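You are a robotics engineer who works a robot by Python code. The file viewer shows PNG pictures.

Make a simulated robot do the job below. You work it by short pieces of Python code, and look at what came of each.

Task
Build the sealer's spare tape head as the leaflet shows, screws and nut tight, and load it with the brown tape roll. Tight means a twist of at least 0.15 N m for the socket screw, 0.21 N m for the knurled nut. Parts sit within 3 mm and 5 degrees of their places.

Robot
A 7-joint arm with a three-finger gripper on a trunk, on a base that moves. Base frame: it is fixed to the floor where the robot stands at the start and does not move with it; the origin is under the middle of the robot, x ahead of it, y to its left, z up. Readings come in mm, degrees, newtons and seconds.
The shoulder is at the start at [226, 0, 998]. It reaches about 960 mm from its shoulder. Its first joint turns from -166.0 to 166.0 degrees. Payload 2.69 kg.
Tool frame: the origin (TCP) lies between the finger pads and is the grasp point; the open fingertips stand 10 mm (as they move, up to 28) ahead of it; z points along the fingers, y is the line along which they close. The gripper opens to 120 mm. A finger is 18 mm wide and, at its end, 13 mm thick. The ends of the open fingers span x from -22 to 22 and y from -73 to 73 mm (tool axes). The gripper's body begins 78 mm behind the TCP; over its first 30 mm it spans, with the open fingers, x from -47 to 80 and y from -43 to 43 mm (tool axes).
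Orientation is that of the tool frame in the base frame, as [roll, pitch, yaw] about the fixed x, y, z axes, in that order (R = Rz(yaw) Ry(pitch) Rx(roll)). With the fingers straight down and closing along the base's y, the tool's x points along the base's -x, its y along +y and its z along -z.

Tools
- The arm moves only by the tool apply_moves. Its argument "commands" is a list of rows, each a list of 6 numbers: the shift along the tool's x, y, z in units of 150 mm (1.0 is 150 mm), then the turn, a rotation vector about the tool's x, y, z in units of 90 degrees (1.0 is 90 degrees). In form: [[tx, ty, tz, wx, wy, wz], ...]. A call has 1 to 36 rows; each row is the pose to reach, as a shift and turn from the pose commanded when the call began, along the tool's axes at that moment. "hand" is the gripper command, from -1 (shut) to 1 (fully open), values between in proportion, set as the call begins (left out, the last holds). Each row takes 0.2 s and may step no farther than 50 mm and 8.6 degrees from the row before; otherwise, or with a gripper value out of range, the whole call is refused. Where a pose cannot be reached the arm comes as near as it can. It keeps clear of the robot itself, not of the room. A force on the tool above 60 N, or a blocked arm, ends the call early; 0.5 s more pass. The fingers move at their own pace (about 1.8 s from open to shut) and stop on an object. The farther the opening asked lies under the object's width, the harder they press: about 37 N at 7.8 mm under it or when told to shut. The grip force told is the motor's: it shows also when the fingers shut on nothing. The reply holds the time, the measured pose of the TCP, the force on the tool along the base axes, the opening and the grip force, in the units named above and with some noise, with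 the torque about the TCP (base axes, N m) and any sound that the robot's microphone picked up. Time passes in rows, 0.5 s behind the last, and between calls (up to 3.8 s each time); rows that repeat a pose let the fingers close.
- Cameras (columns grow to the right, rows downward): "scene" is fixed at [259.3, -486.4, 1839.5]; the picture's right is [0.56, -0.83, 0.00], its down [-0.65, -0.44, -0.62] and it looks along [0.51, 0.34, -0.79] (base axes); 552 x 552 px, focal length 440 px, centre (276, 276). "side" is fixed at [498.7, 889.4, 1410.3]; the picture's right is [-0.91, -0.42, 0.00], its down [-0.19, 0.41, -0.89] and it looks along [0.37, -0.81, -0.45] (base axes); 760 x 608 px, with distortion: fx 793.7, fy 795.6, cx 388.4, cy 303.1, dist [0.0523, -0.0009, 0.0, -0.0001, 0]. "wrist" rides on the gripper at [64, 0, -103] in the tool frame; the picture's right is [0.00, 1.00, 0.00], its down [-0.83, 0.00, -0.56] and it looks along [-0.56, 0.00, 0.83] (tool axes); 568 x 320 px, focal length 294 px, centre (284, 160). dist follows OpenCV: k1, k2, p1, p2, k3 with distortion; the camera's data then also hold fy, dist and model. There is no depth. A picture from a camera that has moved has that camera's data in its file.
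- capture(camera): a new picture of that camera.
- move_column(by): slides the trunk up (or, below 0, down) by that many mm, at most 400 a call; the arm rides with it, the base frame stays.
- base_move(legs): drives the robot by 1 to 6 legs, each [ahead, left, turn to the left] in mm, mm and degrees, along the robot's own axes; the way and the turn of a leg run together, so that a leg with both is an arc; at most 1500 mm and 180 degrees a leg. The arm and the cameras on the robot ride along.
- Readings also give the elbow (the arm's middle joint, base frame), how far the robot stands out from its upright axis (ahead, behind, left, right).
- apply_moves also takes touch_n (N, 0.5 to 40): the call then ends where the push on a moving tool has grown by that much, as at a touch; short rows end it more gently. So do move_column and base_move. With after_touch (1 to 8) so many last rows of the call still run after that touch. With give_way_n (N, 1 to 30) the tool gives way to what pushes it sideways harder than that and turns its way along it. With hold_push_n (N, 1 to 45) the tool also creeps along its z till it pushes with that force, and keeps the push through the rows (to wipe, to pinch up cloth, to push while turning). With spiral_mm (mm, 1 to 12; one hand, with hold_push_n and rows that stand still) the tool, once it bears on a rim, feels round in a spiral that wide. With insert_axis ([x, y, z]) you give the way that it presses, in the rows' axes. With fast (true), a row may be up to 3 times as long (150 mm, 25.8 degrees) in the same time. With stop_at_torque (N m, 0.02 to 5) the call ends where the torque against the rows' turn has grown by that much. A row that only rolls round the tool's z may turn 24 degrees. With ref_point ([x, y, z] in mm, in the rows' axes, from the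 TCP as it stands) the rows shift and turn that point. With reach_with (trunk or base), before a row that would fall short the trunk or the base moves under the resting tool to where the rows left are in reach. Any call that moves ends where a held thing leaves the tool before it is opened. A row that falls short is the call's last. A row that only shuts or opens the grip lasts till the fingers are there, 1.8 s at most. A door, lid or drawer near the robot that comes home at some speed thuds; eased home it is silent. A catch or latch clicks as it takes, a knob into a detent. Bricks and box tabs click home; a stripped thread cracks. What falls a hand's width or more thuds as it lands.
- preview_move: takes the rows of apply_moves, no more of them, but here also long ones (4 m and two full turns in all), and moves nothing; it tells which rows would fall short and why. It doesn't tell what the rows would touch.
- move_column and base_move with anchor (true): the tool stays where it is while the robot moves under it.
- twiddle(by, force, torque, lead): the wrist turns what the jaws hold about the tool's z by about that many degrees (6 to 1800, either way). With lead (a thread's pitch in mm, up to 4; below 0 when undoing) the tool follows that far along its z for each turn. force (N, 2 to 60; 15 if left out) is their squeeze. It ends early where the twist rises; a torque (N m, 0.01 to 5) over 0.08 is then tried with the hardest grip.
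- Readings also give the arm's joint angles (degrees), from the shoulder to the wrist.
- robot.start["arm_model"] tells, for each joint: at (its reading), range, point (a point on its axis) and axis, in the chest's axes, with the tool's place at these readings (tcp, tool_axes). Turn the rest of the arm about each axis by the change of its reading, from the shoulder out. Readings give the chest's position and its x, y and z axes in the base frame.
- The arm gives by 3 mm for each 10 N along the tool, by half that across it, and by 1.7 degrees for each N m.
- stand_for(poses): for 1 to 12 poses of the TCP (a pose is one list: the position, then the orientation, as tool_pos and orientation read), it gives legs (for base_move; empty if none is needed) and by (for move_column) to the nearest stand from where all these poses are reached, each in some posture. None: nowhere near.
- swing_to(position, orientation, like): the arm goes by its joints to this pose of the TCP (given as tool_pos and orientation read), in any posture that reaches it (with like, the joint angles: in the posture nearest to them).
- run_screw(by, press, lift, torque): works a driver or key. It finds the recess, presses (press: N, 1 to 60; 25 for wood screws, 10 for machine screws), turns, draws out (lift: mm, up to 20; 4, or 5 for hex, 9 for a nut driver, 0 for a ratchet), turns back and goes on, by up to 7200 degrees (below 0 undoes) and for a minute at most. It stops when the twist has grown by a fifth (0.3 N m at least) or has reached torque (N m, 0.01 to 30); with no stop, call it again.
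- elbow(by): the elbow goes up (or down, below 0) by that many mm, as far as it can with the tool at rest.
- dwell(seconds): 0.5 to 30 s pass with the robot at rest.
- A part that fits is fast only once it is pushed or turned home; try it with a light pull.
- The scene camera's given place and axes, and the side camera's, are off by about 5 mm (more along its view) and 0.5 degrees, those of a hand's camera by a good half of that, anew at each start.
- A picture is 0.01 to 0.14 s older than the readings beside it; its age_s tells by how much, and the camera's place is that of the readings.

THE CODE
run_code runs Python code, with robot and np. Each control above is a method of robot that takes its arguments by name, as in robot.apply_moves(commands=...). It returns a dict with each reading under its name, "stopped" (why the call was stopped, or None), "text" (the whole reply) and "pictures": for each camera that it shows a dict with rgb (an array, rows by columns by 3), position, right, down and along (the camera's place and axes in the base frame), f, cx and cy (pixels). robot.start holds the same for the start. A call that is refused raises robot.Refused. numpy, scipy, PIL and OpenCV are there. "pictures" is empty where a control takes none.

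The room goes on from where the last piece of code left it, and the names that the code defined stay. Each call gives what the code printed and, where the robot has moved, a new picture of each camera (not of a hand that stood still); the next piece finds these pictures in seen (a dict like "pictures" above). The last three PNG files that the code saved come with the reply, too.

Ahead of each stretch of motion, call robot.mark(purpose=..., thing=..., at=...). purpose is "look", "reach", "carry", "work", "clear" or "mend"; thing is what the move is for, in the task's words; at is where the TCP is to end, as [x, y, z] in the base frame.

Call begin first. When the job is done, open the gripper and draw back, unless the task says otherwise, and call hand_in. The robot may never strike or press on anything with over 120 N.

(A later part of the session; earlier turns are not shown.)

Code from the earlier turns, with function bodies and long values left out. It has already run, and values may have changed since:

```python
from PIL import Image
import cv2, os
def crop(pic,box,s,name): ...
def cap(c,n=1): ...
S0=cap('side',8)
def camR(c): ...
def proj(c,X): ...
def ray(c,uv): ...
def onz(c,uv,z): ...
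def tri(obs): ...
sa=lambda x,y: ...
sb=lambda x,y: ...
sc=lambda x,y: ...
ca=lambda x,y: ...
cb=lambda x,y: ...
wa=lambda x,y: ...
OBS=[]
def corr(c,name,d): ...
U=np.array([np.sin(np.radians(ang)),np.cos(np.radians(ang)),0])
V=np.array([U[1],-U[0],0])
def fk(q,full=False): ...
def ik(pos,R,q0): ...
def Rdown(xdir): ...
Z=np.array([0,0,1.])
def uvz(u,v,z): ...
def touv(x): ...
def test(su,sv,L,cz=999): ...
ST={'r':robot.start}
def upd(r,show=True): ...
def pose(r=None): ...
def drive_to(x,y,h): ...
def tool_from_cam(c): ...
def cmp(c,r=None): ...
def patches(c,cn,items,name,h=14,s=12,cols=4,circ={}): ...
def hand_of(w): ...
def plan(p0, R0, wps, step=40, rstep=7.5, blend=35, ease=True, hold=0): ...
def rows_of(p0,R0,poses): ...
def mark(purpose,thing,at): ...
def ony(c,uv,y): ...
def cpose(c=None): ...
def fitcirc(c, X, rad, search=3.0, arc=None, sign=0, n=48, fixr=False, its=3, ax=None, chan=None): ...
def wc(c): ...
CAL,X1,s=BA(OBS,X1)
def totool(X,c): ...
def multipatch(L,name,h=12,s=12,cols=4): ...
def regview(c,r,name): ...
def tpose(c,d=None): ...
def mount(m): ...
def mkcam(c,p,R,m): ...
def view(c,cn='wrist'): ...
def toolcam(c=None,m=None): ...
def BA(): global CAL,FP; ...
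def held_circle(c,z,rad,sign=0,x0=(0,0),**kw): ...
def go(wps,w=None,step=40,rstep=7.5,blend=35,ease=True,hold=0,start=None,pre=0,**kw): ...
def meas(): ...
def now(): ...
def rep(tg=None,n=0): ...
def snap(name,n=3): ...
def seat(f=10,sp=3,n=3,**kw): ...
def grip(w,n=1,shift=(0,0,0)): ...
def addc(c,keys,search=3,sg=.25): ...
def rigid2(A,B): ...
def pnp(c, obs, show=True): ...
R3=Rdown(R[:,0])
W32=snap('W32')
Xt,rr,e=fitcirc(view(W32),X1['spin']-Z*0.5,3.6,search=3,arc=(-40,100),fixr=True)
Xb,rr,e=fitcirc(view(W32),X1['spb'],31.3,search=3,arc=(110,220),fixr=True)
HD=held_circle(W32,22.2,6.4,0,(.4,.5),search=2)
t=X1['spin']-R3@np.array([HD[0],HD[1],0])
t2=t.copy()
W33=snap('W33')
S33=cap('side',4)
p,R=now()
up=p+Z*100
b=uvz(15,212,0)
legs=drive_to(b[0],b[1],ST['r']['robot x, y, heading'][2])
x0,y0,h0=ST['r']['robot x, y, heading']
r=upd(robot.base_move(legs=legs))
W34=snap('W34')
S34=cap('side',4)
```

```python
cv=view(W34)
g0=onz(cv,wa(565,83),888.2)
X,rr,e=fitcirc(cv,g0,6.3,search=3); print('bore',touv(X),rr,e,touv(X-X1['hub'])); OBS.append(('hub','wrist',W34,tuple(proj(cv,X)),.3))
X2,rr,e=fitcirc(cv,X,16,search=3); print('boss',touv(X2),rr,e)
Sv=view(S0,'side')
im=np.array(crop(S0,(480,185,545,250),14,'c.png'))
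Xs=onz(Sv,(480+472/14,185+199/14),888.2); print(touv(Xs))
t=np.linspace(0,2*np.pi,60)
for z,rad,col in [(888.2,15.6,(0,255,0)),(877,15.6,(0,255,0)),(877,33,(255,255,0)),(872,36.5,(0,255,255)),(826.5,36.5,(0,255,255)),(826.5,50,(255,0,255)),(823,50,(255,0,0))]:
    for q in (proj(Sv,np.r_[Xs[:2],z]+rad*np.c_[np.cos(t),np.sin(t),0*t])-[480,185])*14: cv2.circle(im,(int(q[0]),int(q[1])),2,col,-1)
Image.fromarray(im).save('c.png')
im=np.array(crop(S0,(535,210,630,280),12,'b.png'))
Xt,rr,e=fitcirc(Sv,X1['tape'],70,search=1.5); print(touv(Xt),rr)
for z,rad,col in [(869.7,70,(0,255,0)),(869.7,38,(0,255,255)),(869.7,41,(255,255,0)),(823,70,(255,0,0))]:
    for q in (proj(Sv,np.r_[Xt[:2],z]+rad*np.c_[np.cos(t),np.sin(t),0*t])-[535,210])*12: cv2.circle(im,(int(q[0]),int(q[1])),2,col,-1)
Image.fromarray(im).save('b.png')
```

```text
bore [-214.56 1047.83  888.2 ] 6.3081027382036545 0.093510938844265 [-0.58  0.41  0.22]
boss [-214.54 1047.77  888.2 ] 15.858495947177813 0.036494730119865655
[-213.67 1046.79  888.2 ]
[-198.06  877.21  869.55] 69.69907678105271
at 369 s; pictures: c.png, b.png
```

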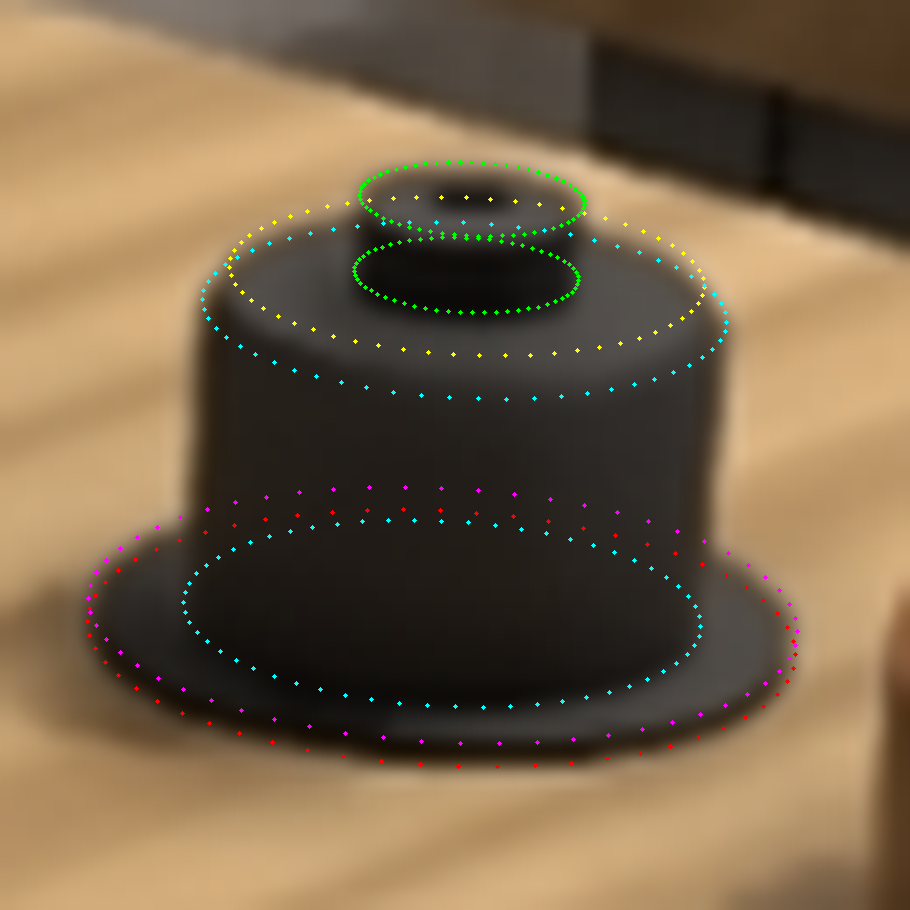

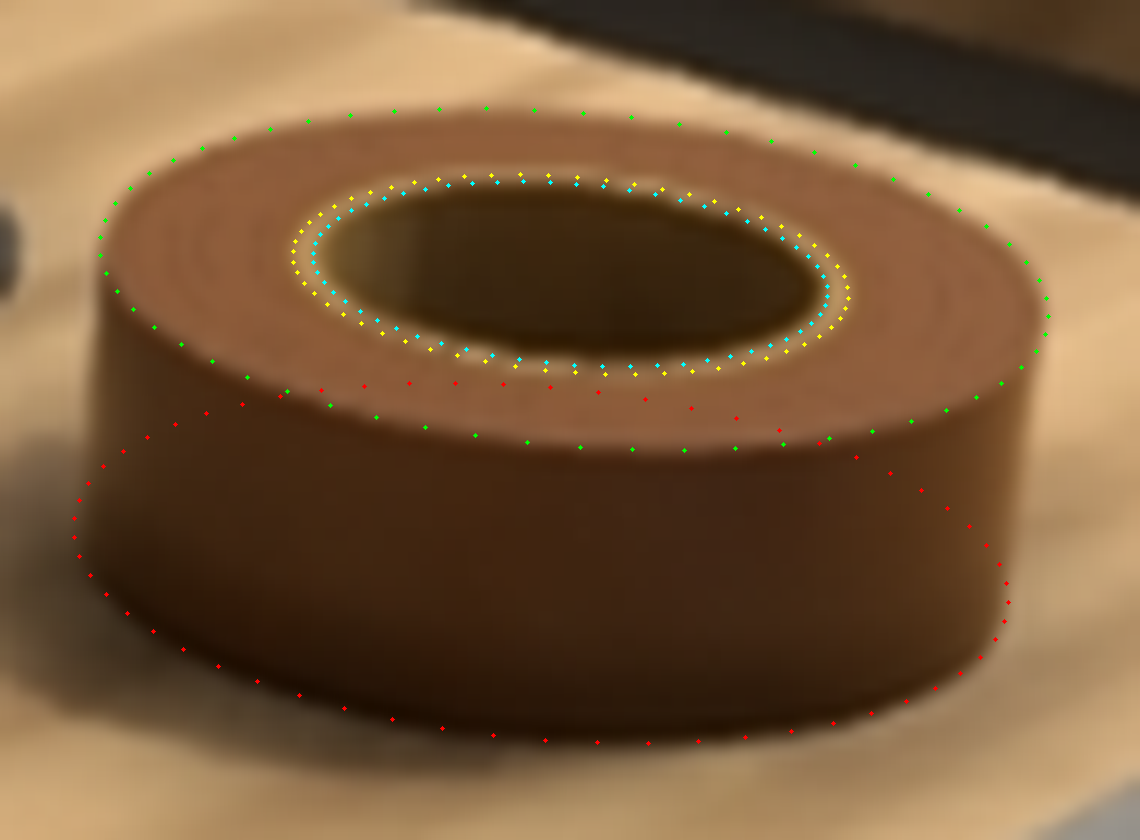

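```python
HUB=X.copy(); HUB[2]=887.7
gH=HUB-R3@np.array([0,0.3,0]); gH[2]=872
mark('reach','black hub',gH)
r=go([(gH+Z*55,R3),(gH,R3)],blend=30,step=35,start=tpose(W34))
W35=snap('W35')
Hh=held_circle(W35,-15.7,6.3,0,search=6); held_circle(W35,-15.7,15.86,0,Hh[:2],search=3)
```

```text
t 370.9 uvz [-215.09 1048.25  872.4 ] ori [180.0, -0.1, -138.9] F [0.0, 1.0, 0.3] T [0.02, 0.01, 0.03] grip 95.6 0.1 stopped None
    joints allow a turn about the tool's z of: [230.0, -120.0]
   rows 6 at [-214.65 1047.29  872.57] err [ 0.06 -0.8   0.57] [ 0.09 -0.01  0.08] q [50.5, 100.7, -89.7, 59.1, 99.0, -95.8, -52.6]
held circle [ -0.37   0.17 -15.7 ] 6.34 0.09
held circle [ -0.38   0.14 -15.7 ] 15.79 0.08
at 371 s; pictures: scene, wrist, side
```

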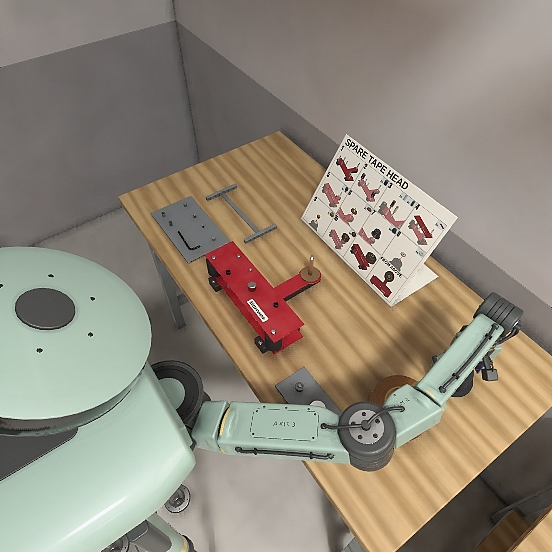

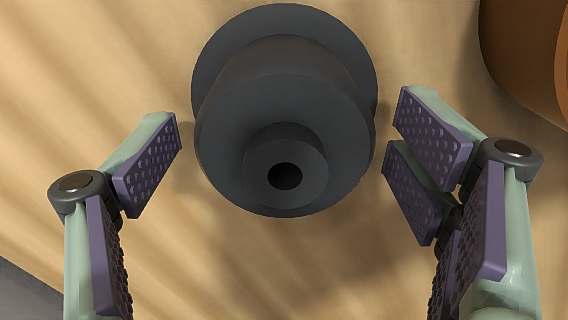

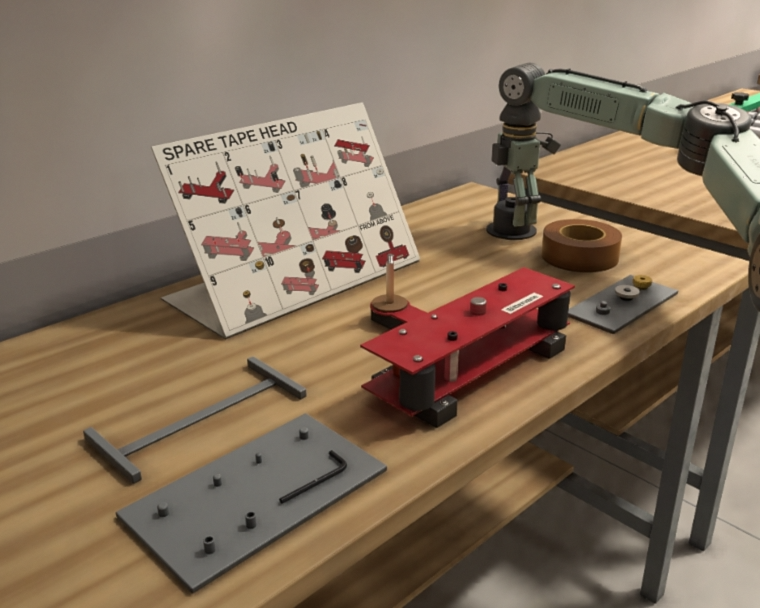

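```python
r=grip(62,n=3)
p,R=now(); SP=X1['spin'].copy()
mark('carry','black hub',np.r_[SP[:2],903])
tsp=SP-R3@np.array([0,0.3,0]); tsp[2]=991
r=go([(p+Z*110,R3),(tsp+Z*18-U*40,R3),(tsp,R3)],blend=50)
W36=snap('W36'); S36=cap('side',4); C36=cap('scene',4)
Hh=held_circle(W36,-15.3,6.3,0,search=4); held_circle(W36,-15.3,15.86,0,Hh[:2],search=3); Hf=held_circle(W36,49.3,49.5,0,Hh[:2],search=3,arc=(-60,60),fixr=True); held_circle(W35,49.3,49.5,0,Hh[:2],search=3,arc=(-60,60),fixr=True)
crop(W36,(0,0,568,320),2.6,'a.png'); crop(S36,(345,190,445,320),8,'b.png')
multipatch([(W36,'wrist',k,[]) for k in ['ch2','tray3']]+[(W32,'wrist',k,[]) for k in ['ch2','tray3']],'c.png',h=12,s=14)
```

```text
t 372.2 uvz [-214.79 1047.92  872.4 ] ori [180.0, -0.1, -138.9] F [-0.5, -0.2, -0.1] T [-0.05, 0.03, 0.01] grip 74.5 37.2 stopped None
    mean force: [0.22, 0.07, 0.17] | joints allow a turn about the tool's z of: [230.0, -120.0]
   at [-214.36 1047.95  871.9 ] tilt [-0.04 -0.08]
t 376.0 uvz [228.79 944.2  990.8 ] ori [180.0, -0.1, -138.9] F [0.2, 0.6, -1.8] T [-0.01, -0.02, 0.03] grip 74.5 37.1 stopped None
    joints allow a turn about the tool's z of: [170.0, -170.0]
   rows 16 at [229.45 944.35 990.97] err [ 0.2   1.08 -0.03] [ 0.14 -0.1   0.08] q [20.6, 115.6, -85.2, 79.8, 114.7, -98.8, 0.5]
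held circle [  0.12   0.39 -15.3 ] 6.37 0.08
held circle [  0.14   0.45 -15.3 ] 15.83 0.09
held circle [-0.17  0.02 49.3 ] 49.5 0.2
held circle [-0.74 -0.07 49.3 ] 49.5 0.1
0 ch2 [495.25 165.47] cross at [172. 175.]
1 tray3 [466.24 206.76] cross at [507. 165.]
2 ch2 [507.81 179.41] cross at [837. 174.]
3 tray3 [475.35 220.27] cross at [1181.  172.]
at 376 s; pictures: scene, wrist, side, a.png, b.png, c.png
```

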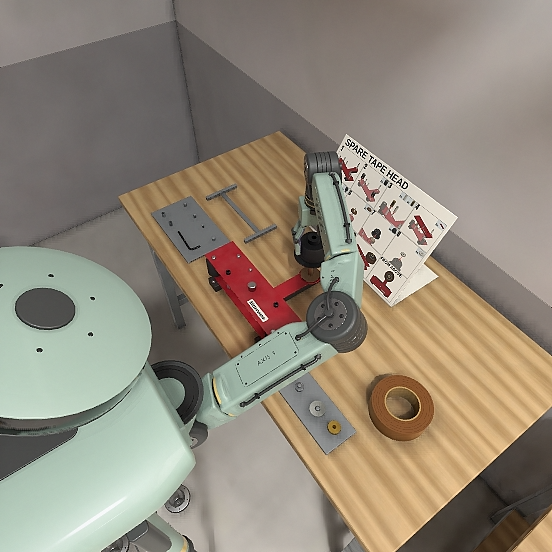

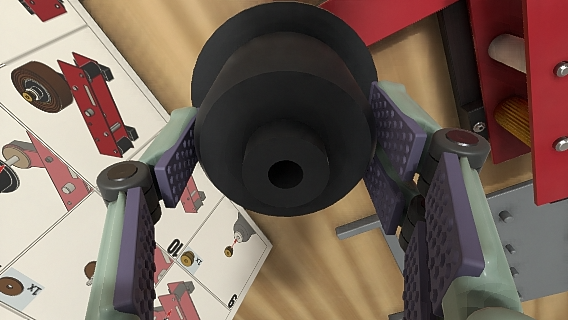

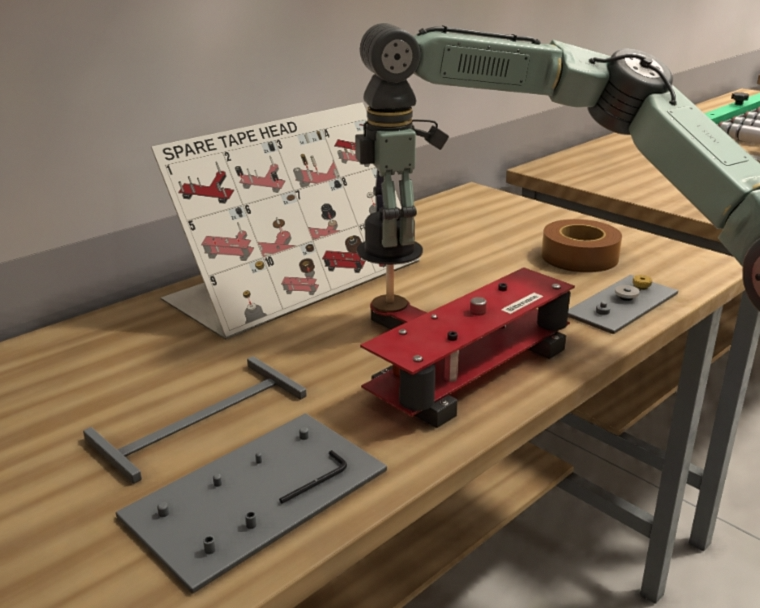

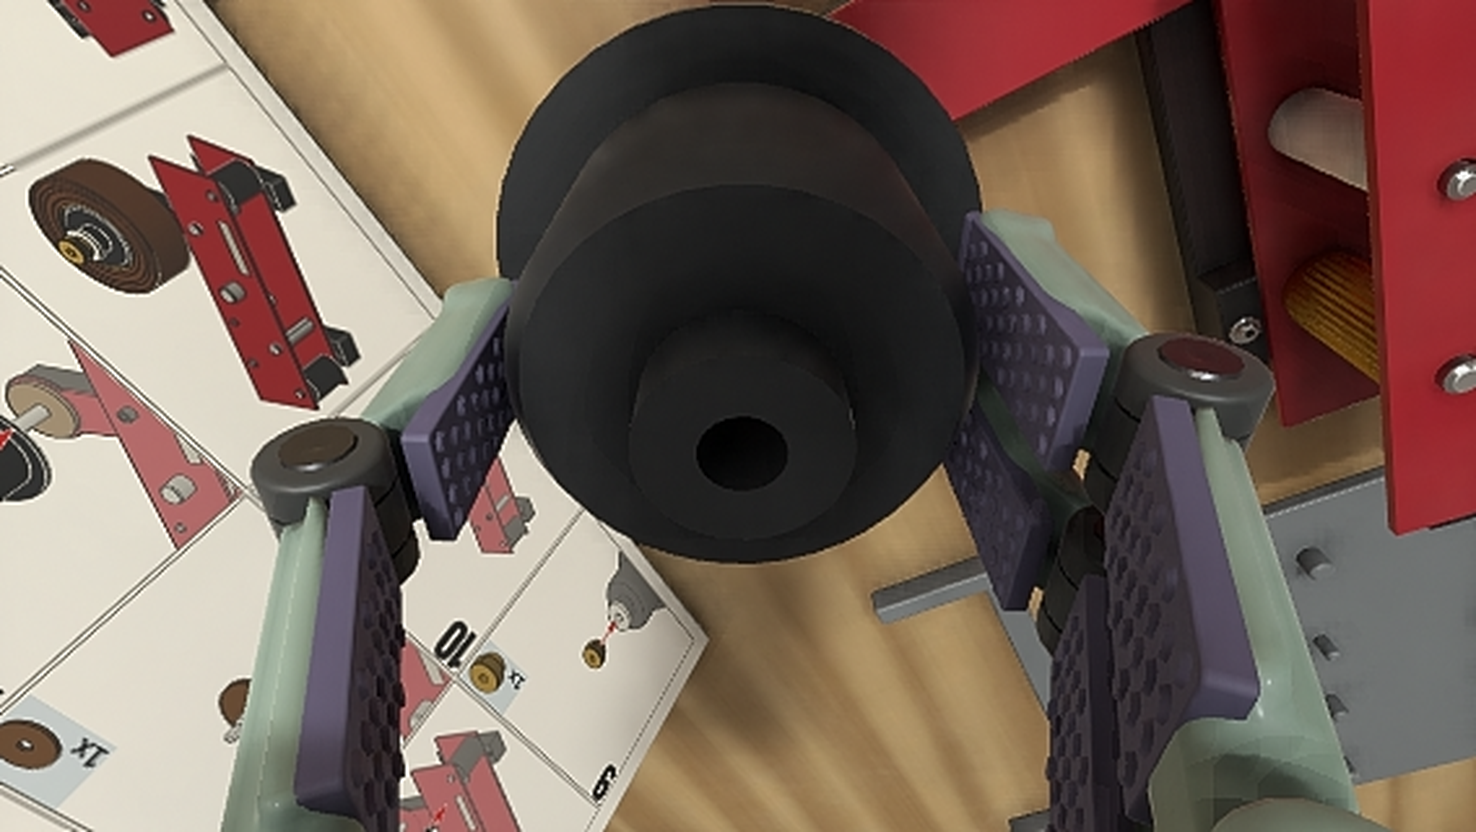

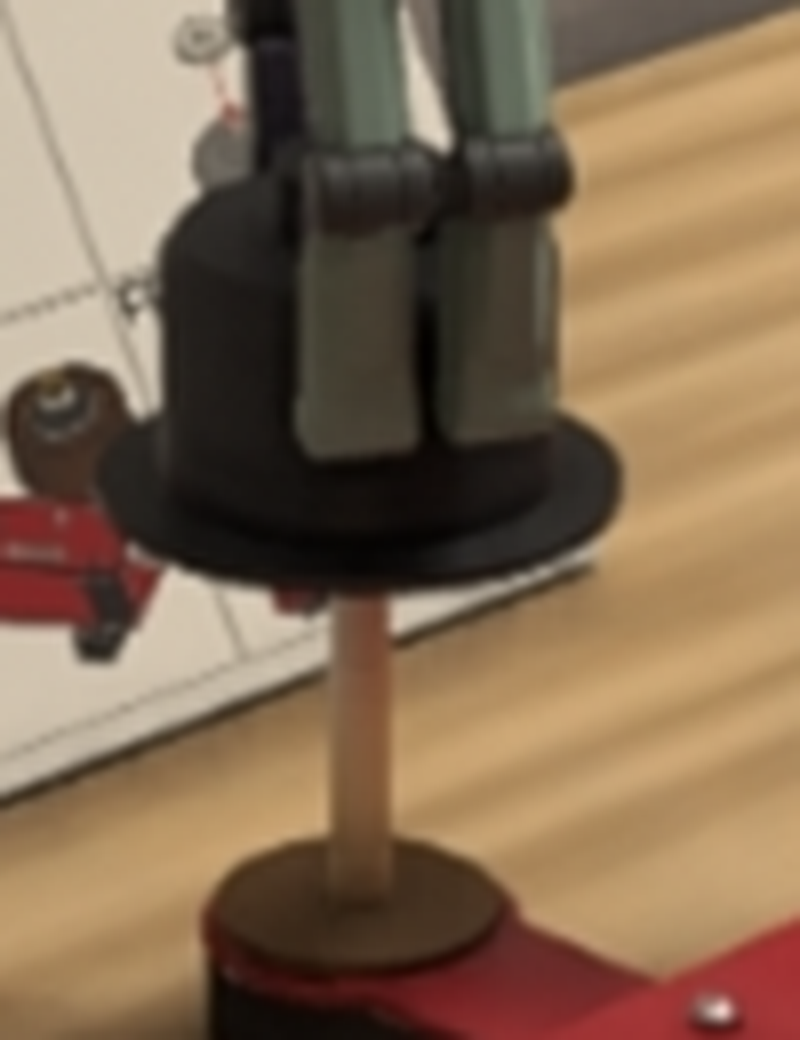

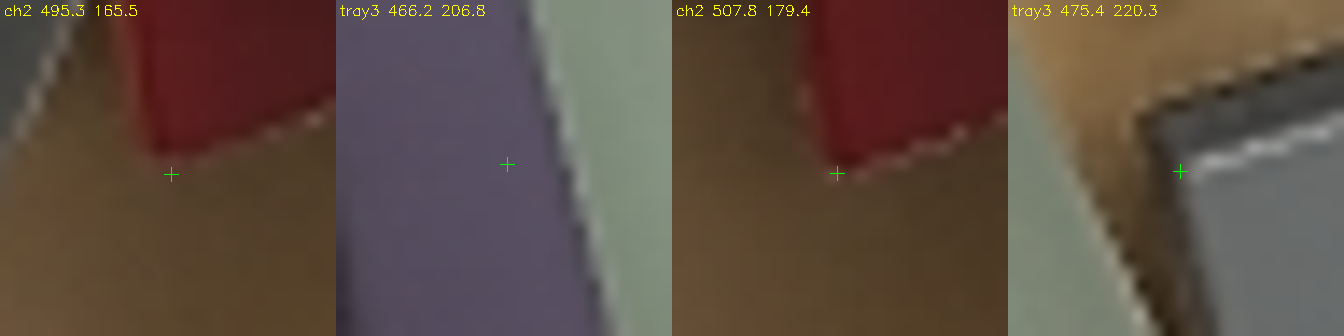

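```python
multipatch([(W36,'wrist',k,c_) for k,c_ in [('pinW',[2.2]),('pinBr',[3])]],'c.png',h=12,s=14,cols=2)
p,R=pnp(W36,[(X1['ch2'],(494.65,164.6),.4)])
ST['cmd']=(p,R)
t=X1['spin']-R3@np.array([0.1,0.35,0]); t[2]=987
t2=t.copy(); t2[2]=902.0
r=go([(t,R3),(t2,R3)],step=5,ease=False,blend=1,touch_n=15)
W37=snap('W37'); S37=cap('side',4)
crop(W37,(184,60,384,260),6,'a.png'); crop(S37,(345,215,445,335),9,'b.png')
```

```text
0 pinW [567.45  70.89] cross at [174. 166.]
1 pinBr [566.05 146.78] cross at [505. 165.]
pnp [229.86 944.27 991.43] d [ 0.07  0.42  0.47  0.04  0.   -0.01] res [0.21 0.43]
t 379.9 uvz [229.34 943.67 905.7 ] ori [-179.9, 0.0, -139.0] F [3.7, -2.1, 10.2] T [0.04, 0.16, -0.01] grip 74.5 37.1 stopped None
    joints allow a turn about the tool's z of: [170.0, -170.0]
   rows 18 at [229.47 943.6  906.15] err [0.16 0.24 4.15] [-0.03  0.01  0.05] q [22.3, 107.1, -86.7, 87.2, 106.9, -93.9, 4.3]
at 380 s; pictures: scene, wrist, side, c.png, a.png, b.png
```

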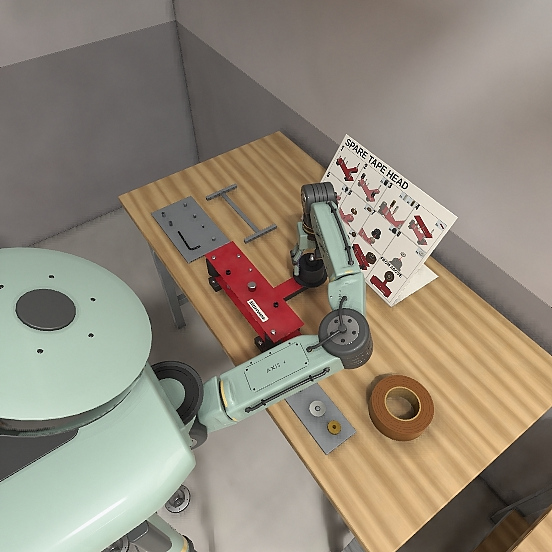

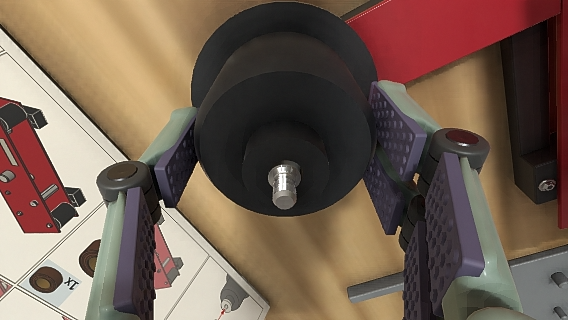

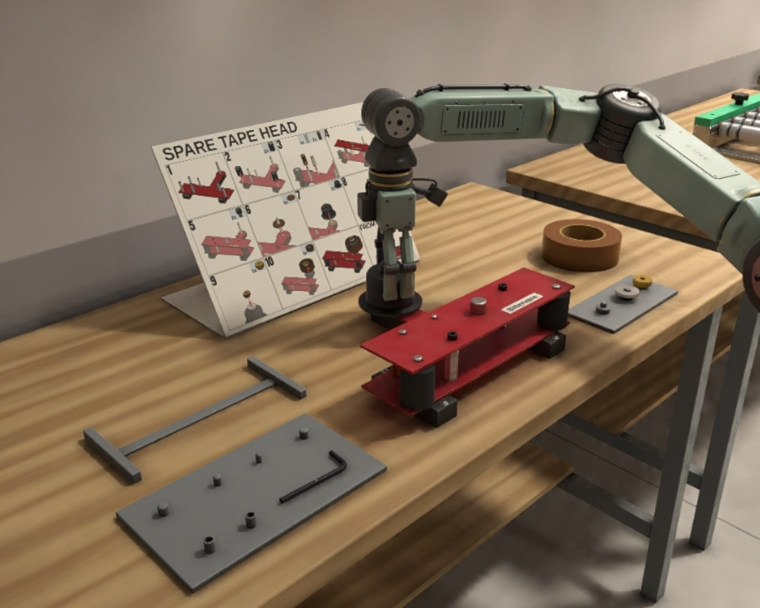

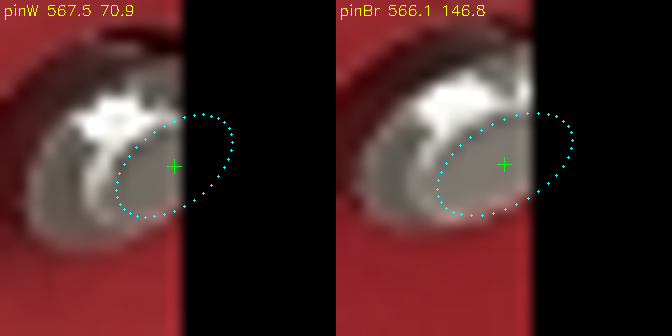

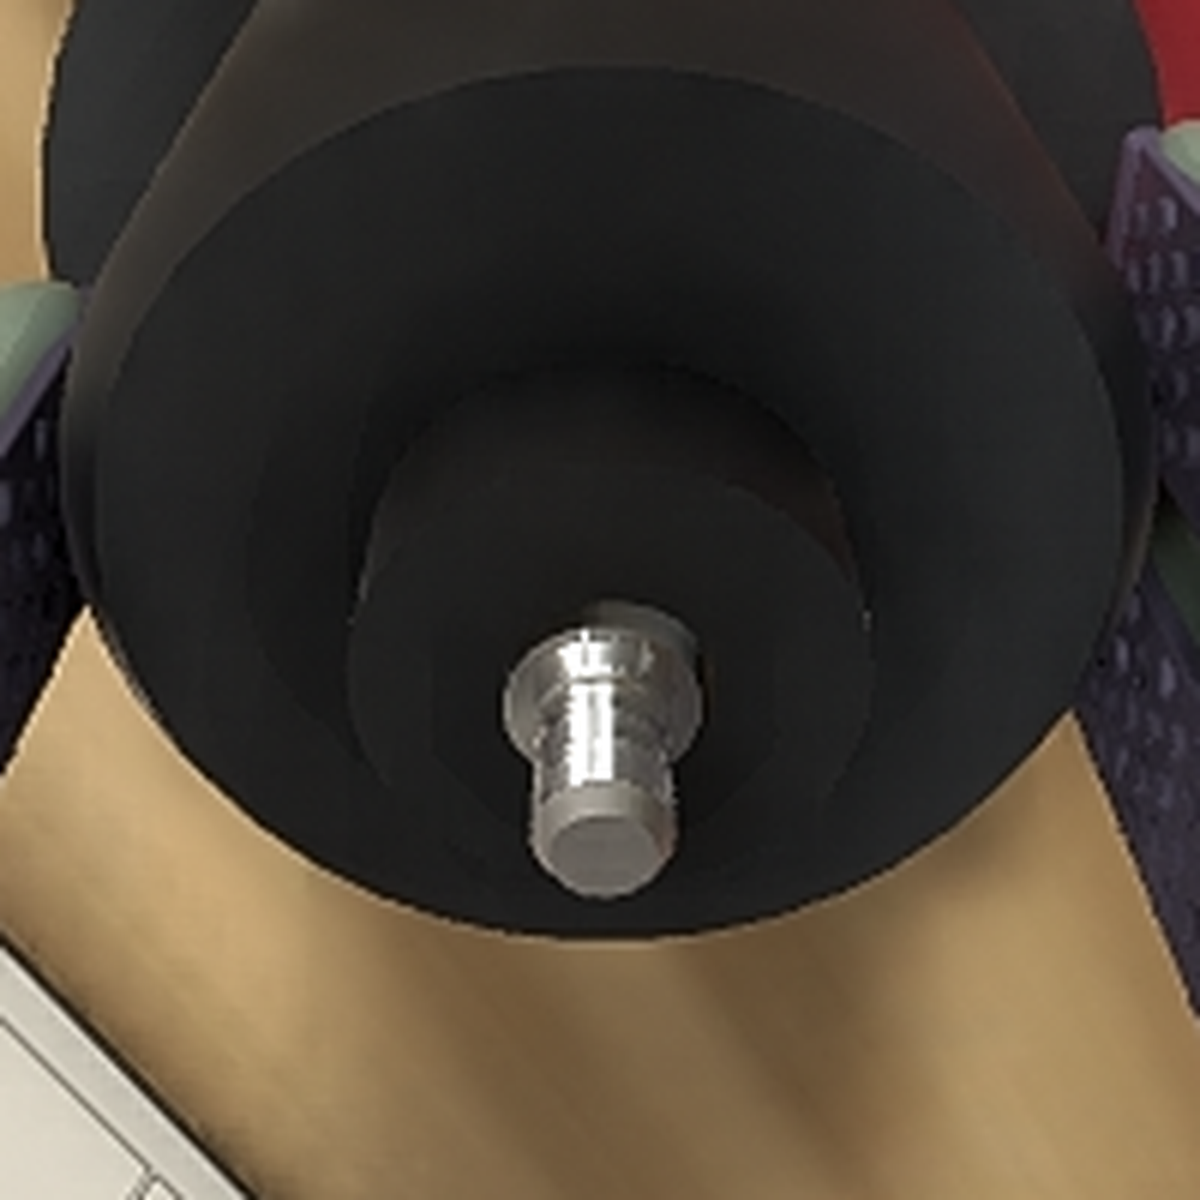

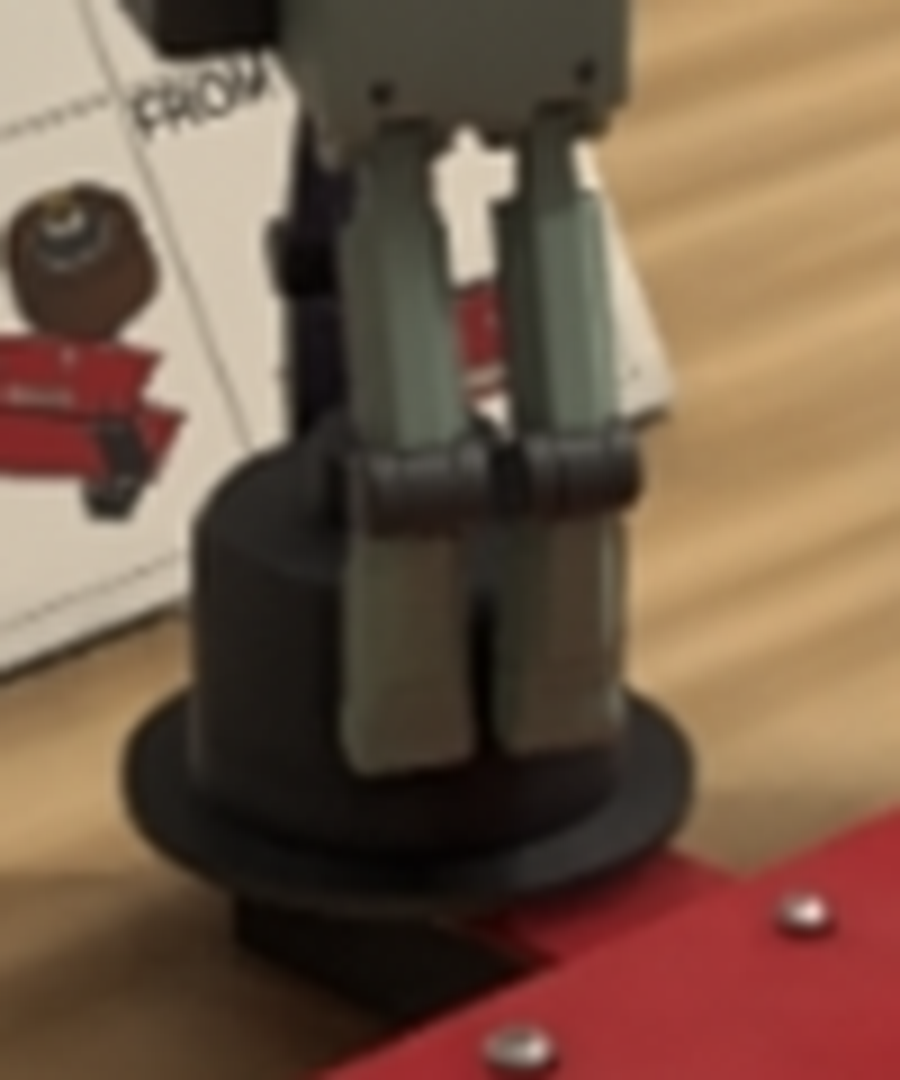

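```python
tc=toolcam(W37)
def onx(c,uv,x=0.):
    d=ray(c,uv); return c['position']+d*(x-c['position'][0])/d[0]
Hh=held_circle(W37,-15.3,15.86,0,(0,.4),search=3)
print('tip',onx(tc,(184+604/6,60+851/6),Hh[0]),'shoulder',onx(tc,(184+603/6,60+703/6),Hh[0]))
tc=toolcam(W33); print('W33 tip',onx(tc,(286,277),.4),'shoulder',onx(tc,(184+613/6,40+1170/6),.4),tpose(W33)[0][2])
# heights from the side camera
Sv=view(S37,'side')
def fitz(cv,xy,z,rad,**kw):
    best=[]
    X,rr,e=fitcirc(cv,np.r_[xy[:2],z],rad,**kw); uv=proj(cv,X); d=ray(cv,uv); o=cv['position']
    s=((np.array(xy[:2])-o[:2])@d[:2])/(d[:2]@d[:2]); P_=o+s*d; return round(P_[2],2),np.round(touv(P_-np.r_[xy[:2],P_[2]])[:2],2),round(rr,2),round(e,2)
print('disc top',fitz(view(S34,'side'),X1['spin'],853.8,28,search=1.2))
print('flange bottom now',fitz(Sv,X1['spin'],856,49.5,search=2,arc=(-120,40),fixr=True))
print('flange bottom on table',fitz(view(S0,'side'),HUB,823,49.5,search=2,arc=(-100,50),fixr=True))
p36=tpose(W36)[0]; print('flange bottom hovering',fitz(view(S36,'side'),p36,942,49.5,search=2,arc=(-120,40),fixr=True),p36[2])
im=np.array(crop(S37,(350,270,430,335),14,'c.png')); t=np.linspace(0,2*np.pi,60)
for z,rad,col in [(853.8,49.5,(0,255,0)),(856.8,49.5,(255,255,0))]:
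    for q in (proj(Sv,np.r_[X1['spin'][:2],z]+rad*np.c_[np.cos(t),np.sin(t),0*t])-[350,270])*14: cv2.circle(im,(int(q[0]),int(q[1])),2,col,-1)
Image.fromarray(im).save('c.png')
im=np.array(crop(S34,(350,270,430,335),14,'b.png'))
for z,rad,col in [(853.8,28,(0,255,0)),(850.7,31.3,(255,255,0))]:
    for q in (proj(Sv,np.r_[X1['spin'][:2],z]+rad*np.c_[np.cos(t),np.sin(t),0*t])-[350,270])*14: cv2.circle(im,(int(q[0]),int(q[1])),2,col,-1)
Image.fromarray(im).save('b.png')
```

```text
held circle [  0.11   0.41 -15.3 ] 15.85 0.08
tip [  0.11   0.01 -29.63] shoulder [  0.11  -0.03 -16.57]
W33 tip [  0.4    0.28 -57.  ] shoulder [  0.4    0.4  -43.72] 878.64519669557
disc top (np.float64(855.19), array([0.83, 0.82]), np.float64(27.99), 0.1)
flange bottom now (np.float64(855.01), array([-0.26, -0.26]), 49.5, 0.06)
flange bottom on table (np.float64(821.77), array([-0.07, -0.1 ]), 49.5, 0.1)
flange bottom hovering (np.float64(940.87), array([-0.35, -0.34]), 49.5, 0.1) 991.4313466496383
at 380 s; pictures: c.png, b.png
```

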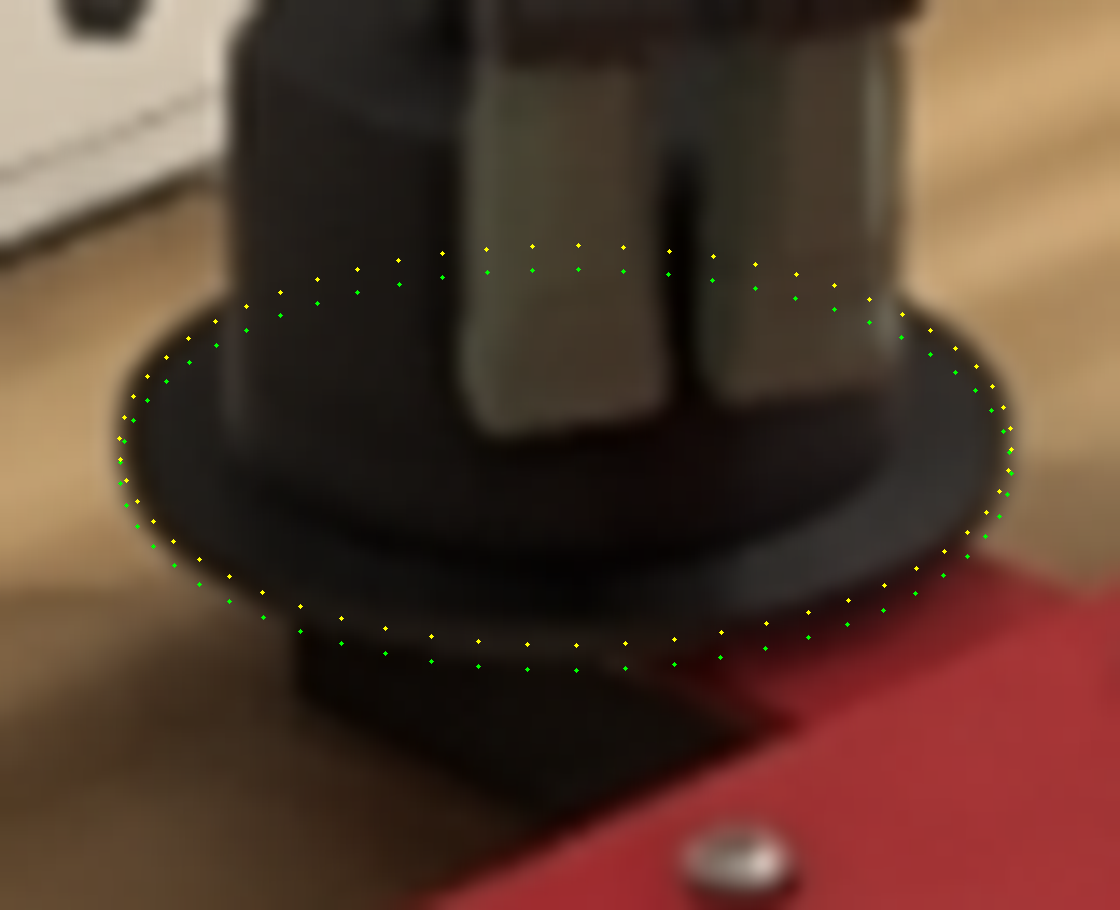

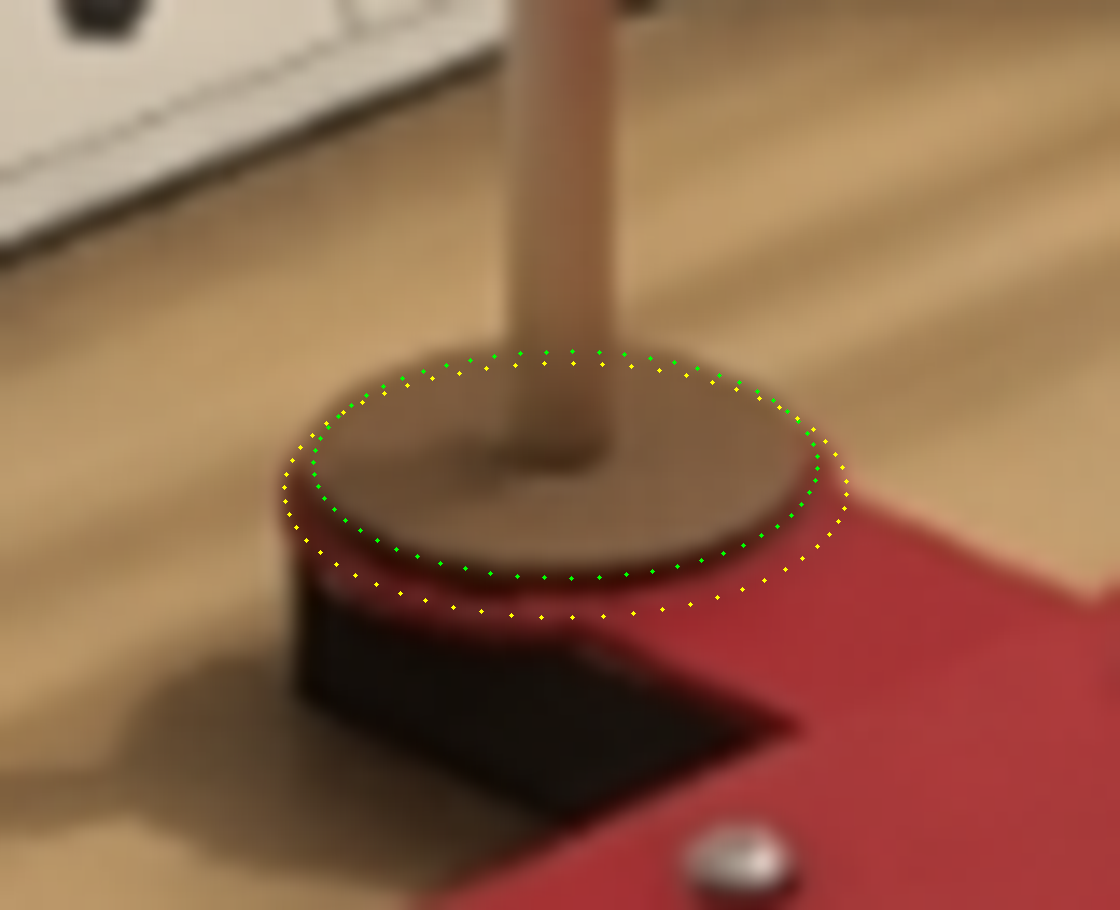

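```python
X1['spin'][2]=935.5
p,R=now()
up=p+Z*74
mark('clear','black hub',up)
r=go([(up,R3)],w=88,pre=2)
gW=X1['wash']-R3@np.array([0,0.4,0]); gW[2]=844.2+17
print(touv(X1['wash']))
mark('reach','steel washer',gW)
pv=plan(*now(),[(np.r_[gW[:2],945],R3),(gW,R3)],45,7.5,55); print(robot.preview_move(commands=rows_of(*now(),pv))['text'])
r=go([(np.r_[gW[:2],945],R3),(gW,R3)],w=56,blend=55,step=45)
W38=snap('W38'); S38=cap('side',4)
held_circle(W38,17,19.1,0,search=6)
X,rr,e=fitcirc(view(W38),X1['wash'],19.1,search=6); print(touv(X),rr,e)
crop(W38,(0,0,568,320),2.6,'a.png')
multipatch([(W38,'wrist',k,c_) for k,c_ in [('wash',[6.3]),('t2a',[]),('t2b',[]),('ch3',[])]],'c.png',h=18,s=10)
```

```text
t 382.6 uvz [228.89 941.92 975.4 ] ori [-180.0, 0.2, -138.9] F [-0.4, 0.4, 0.2] T [-0.01, 0.02, 0.03] grip 87.7 0.0 stopped None
    joints allow a turn about the tool's z of: [170.0, -170.0]
   rows 6 at [228.86 941.85 976.15] err [-0.45 -1.51  0.15] [-0.07  0.14  0.08] q [21.2, 111.7, -82.2, 82.0, 110.7, -100.0, 2.5]
[-90.22 718.72 844.27]
every row is in reach
t 385.6 uvz [-88.53 716.36 859.8 ] ori [-179.9, 0.2, -138.8] F [0.7, -0.5, -0.8] T [0.02, -0.01, -0.01] grip 55.4 0.0 stopped None
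    joints allow a turn about the tool's z of: [90.0, -160.0]
   rows 13 at [-89.55 716.41 860.45] err [ 0.85 -2.67 -0.75] [-0.08  0.19  0.17] q [91.6, 98.6, -73.8, 139.7, 107.9, -93.6, -11.8]
held circle [-0.53 -1.82 17.  ] 19.13 0.1
[-90.25 718.08 844.27] 18.992940446175098 0.07815467169628298
0 wash [279.24 134.14] cross at [182. 181.]
1 t2a [296.7  265.94] cross at [537. 179.]
2 t2b [419.84 225.52] cross at [898. 175.]
3 ch3 [283.61 348.27] cross at [1256.  183.]
at 386 s; pictures: scene, wrist, side, a.png, c.png
```

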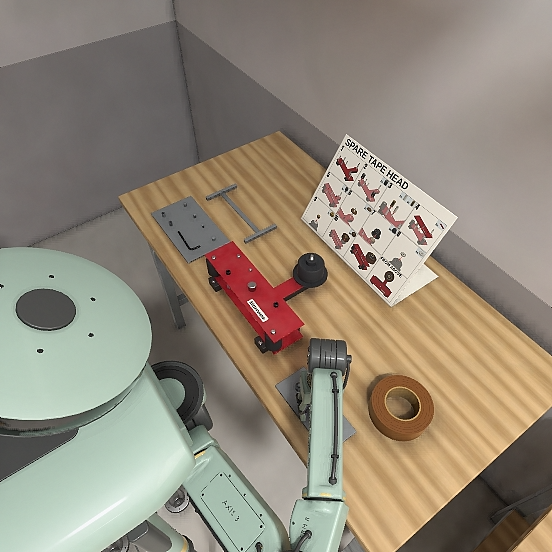

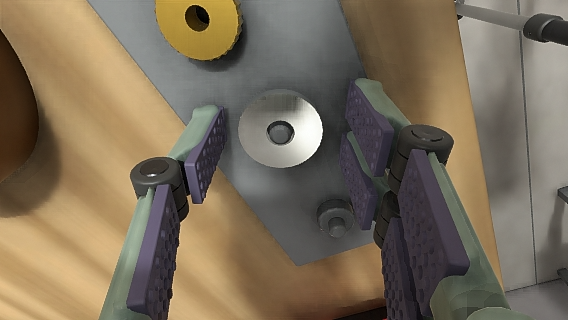

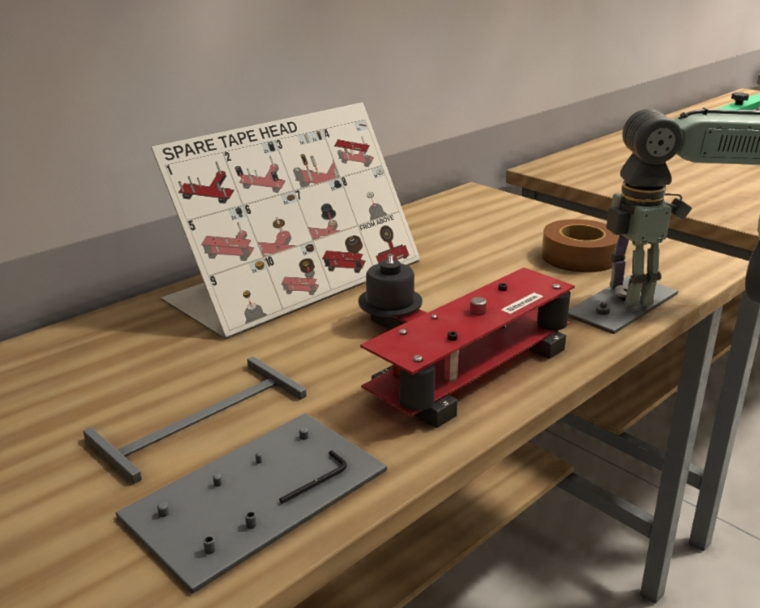

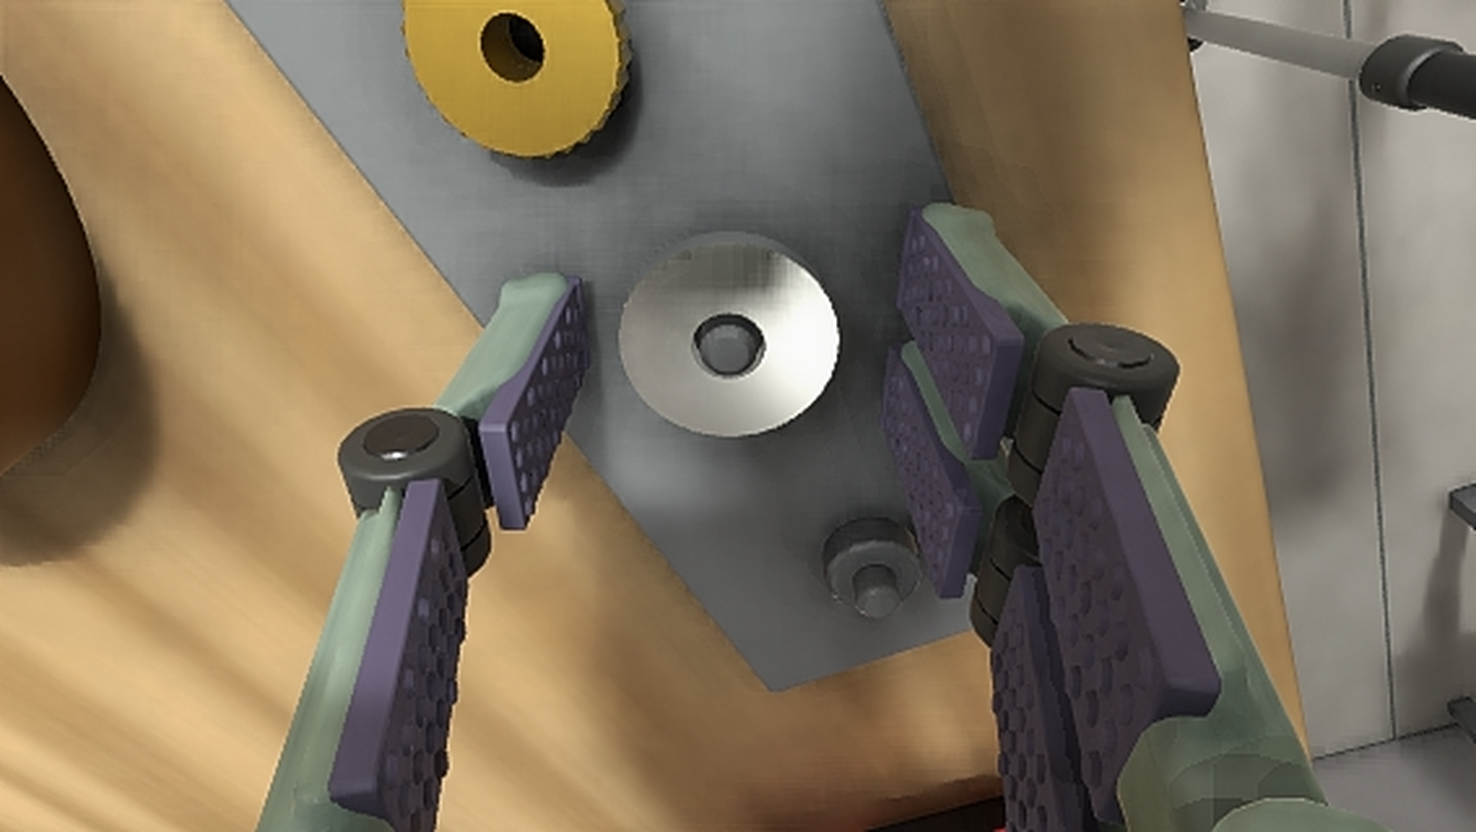

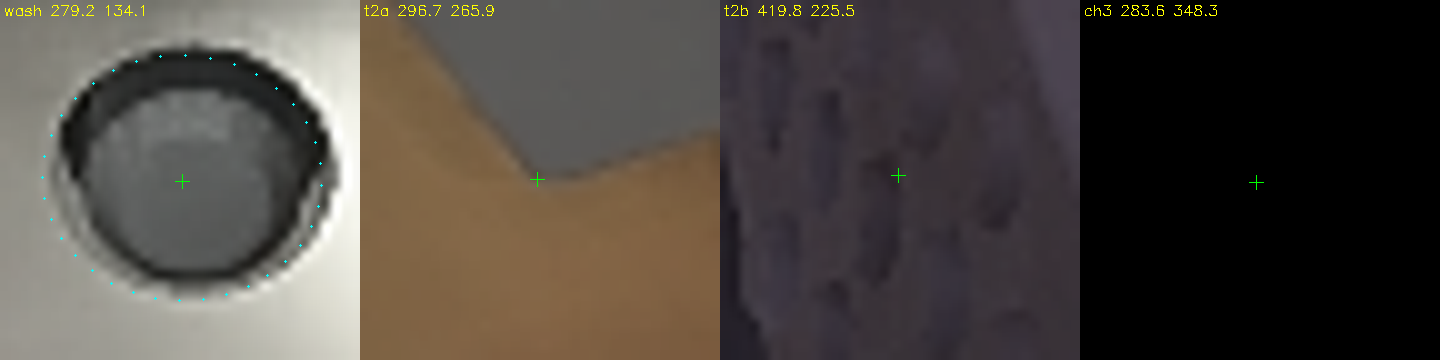

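```python
OBS.append(('wash','wrist',W38,tuple(proj(view(W38),X)),.3)); OBS.append(('t2a','wrist',W38,(297.5,266.5),.6))
Xn,rr,e=fitcirc(view(W38),onz(view(W38),wa(513,47),845.6),4.2,search=3); print('nut',touv(Xn),rr,e); OBS.append(('nut','wrist',W38,tuple(proj(view(W38),Xn)),.3))
print(fitcirc(view(W38),Xn,14.5,search=3,arc=(-30,150))[1:])
BA(); X1['spin'][2]=935.5
for k in ['nut','wash','tape','spin']: print(k,touv(X1[k]))
p,R=tpose(W38); ST['cmd']=(p,R); d=(X1['wash']-p)@R; print(d)
r=grip(31,n=3,shift=(d[0],d[1]-0.4,0))
p,R=now(); SP=X1['spin'].copy()
mark('carry','steel washer',np.r_[SP[:2],943])
tsp=SP-R3@np.array([0,0.4,0])
r=go([(p+Z*25,R),(p+Z*118+V*25,R3),(tsp+Z*42+R3[:,0]*30,R3),(tsp+Z*30,R3)],blend=35)
W39=snap('W39'); S39=cap('side',4)
HD=held_circle(W39,16.8,19.1,0,search=4); held_circle(W39,16.8,6.4,0,HD[:2],search=2)
crop(W39,(184,40,384,240),6,'a.png'); crop(S39,(345,215,445,335),9,'b.png')
multipatch([(W39,'wrist','spin',[2.8,4]),(W39,'wrist','ch2',[]),(W39,'wrist','tray3',[])],'c.png',h=16,s=12,cols=3)
```

```text
nut [-145.81  722.33  845.6 ] 4.297607457383309 0.08708838546289786
(np.float64(14.454067891727343), 0.09703154165492534)
cost 86.6 n 627 {'side': array([-2.25, -0.7 ,  8.16,  0.14,  0.04,  0.14]), 'scene': array([-1.95, -6.83,  2.82, -0.1 , -0.35, -0.25]), 'wrist': array([-0.89, -1.27,  2.26, -0.06,  0.21, -0.25])} fingers [ 8.83  4.23 21.76  0.26  8.   23.16]
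W27 [163.58 778.29 945.28] cam-true [ 1.23 -1.07  0.69] read-true [-1.18  0.19  0.32] rot [-0.02  0.04 -0.02]
W28 [164.5  777.34 940.73] cam-true [-0.43  0.98 -0.55] read-true [0.65 0.52 0.07] rot [ 0.   -0.01  0.01]
W29 [164.02 779.21 939.75] cam-true [-0.45  0.44  0.63] read-true [ 0.42 -0.44 -0.65] rot [ 0. -0.  0.]
W30 [-19.66 719.1  864.89] cam-true [-0.14  0.81  0.71] read-true [-1.03 -0.17 -0.39] rot [ 0.    0.03 -0.02]
W34 [-170.63 1024.7   977.96] cam-true [-1.4   0.02  0.04] read-true [1.16 0.33 0.04] rot [ 0.  0. -0.]
W38 [-89.59 716.93 860.13] cam-true [-0.99 -0.47  0.96] read-true [ 1.06 -0.58 -0.33] rot [-0.01  0.01 -0.  ]
nut [-145.84  722.83  845.24]
wash [-90.37 718.58 844.08]
tape [-199.68  877.56  869.4 ]
spin [229.34 943.02 935.5 ]
[-0.03 -1.83 16.05]
t 386.7 uvz [-91.66 719.37 861.3 ] ori [179.9, 0.1, -138.8] F [0.3, 0.3, 0.2] T [-0.01, 0.01, 0.01] grip 36.7 21.1 stopped None
    mean force: [0.18, -0.16, -0.04] | joints allow a turn about the tool's z of: [90.0, -160.0]
   at [-90.98 718.83 861.02] tilt [0.09 0.01]
t 390.1 uvz [227.46 945.78 964.6 ] ori [-179.9, 0.1, -139.3] F [-1.5, 0.0, -1.9] T [0.02, -0.03, -0.01] grip 36.7 20.0 stopped None
    joints allow a turn about the tool's z of: [170.0, -170.0]
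   rows 15 at [228.17 945.74 964.72] err [-0.97  2.37 -0.78] [-0.1   0.05 -0.32] q [21.2, 111.7, -83.7, 82.1, 110.8, -98.6, 2.4]
held circle [ 0.3   0.79 16.8 ] 19.72 0.21
held circle [-0.68  0.58 16.8 ] 6.4 0.08
0 spin [290.59 119.95] cross at [187. 191.]
1 ch2 [516.15 180.43] cross at [578. 197.]
2 tray3 [481.75 221.52] cross at [957. 186.]
at 390 s; pictures: scene, wrist, side, a.png, b.png, c.png
```

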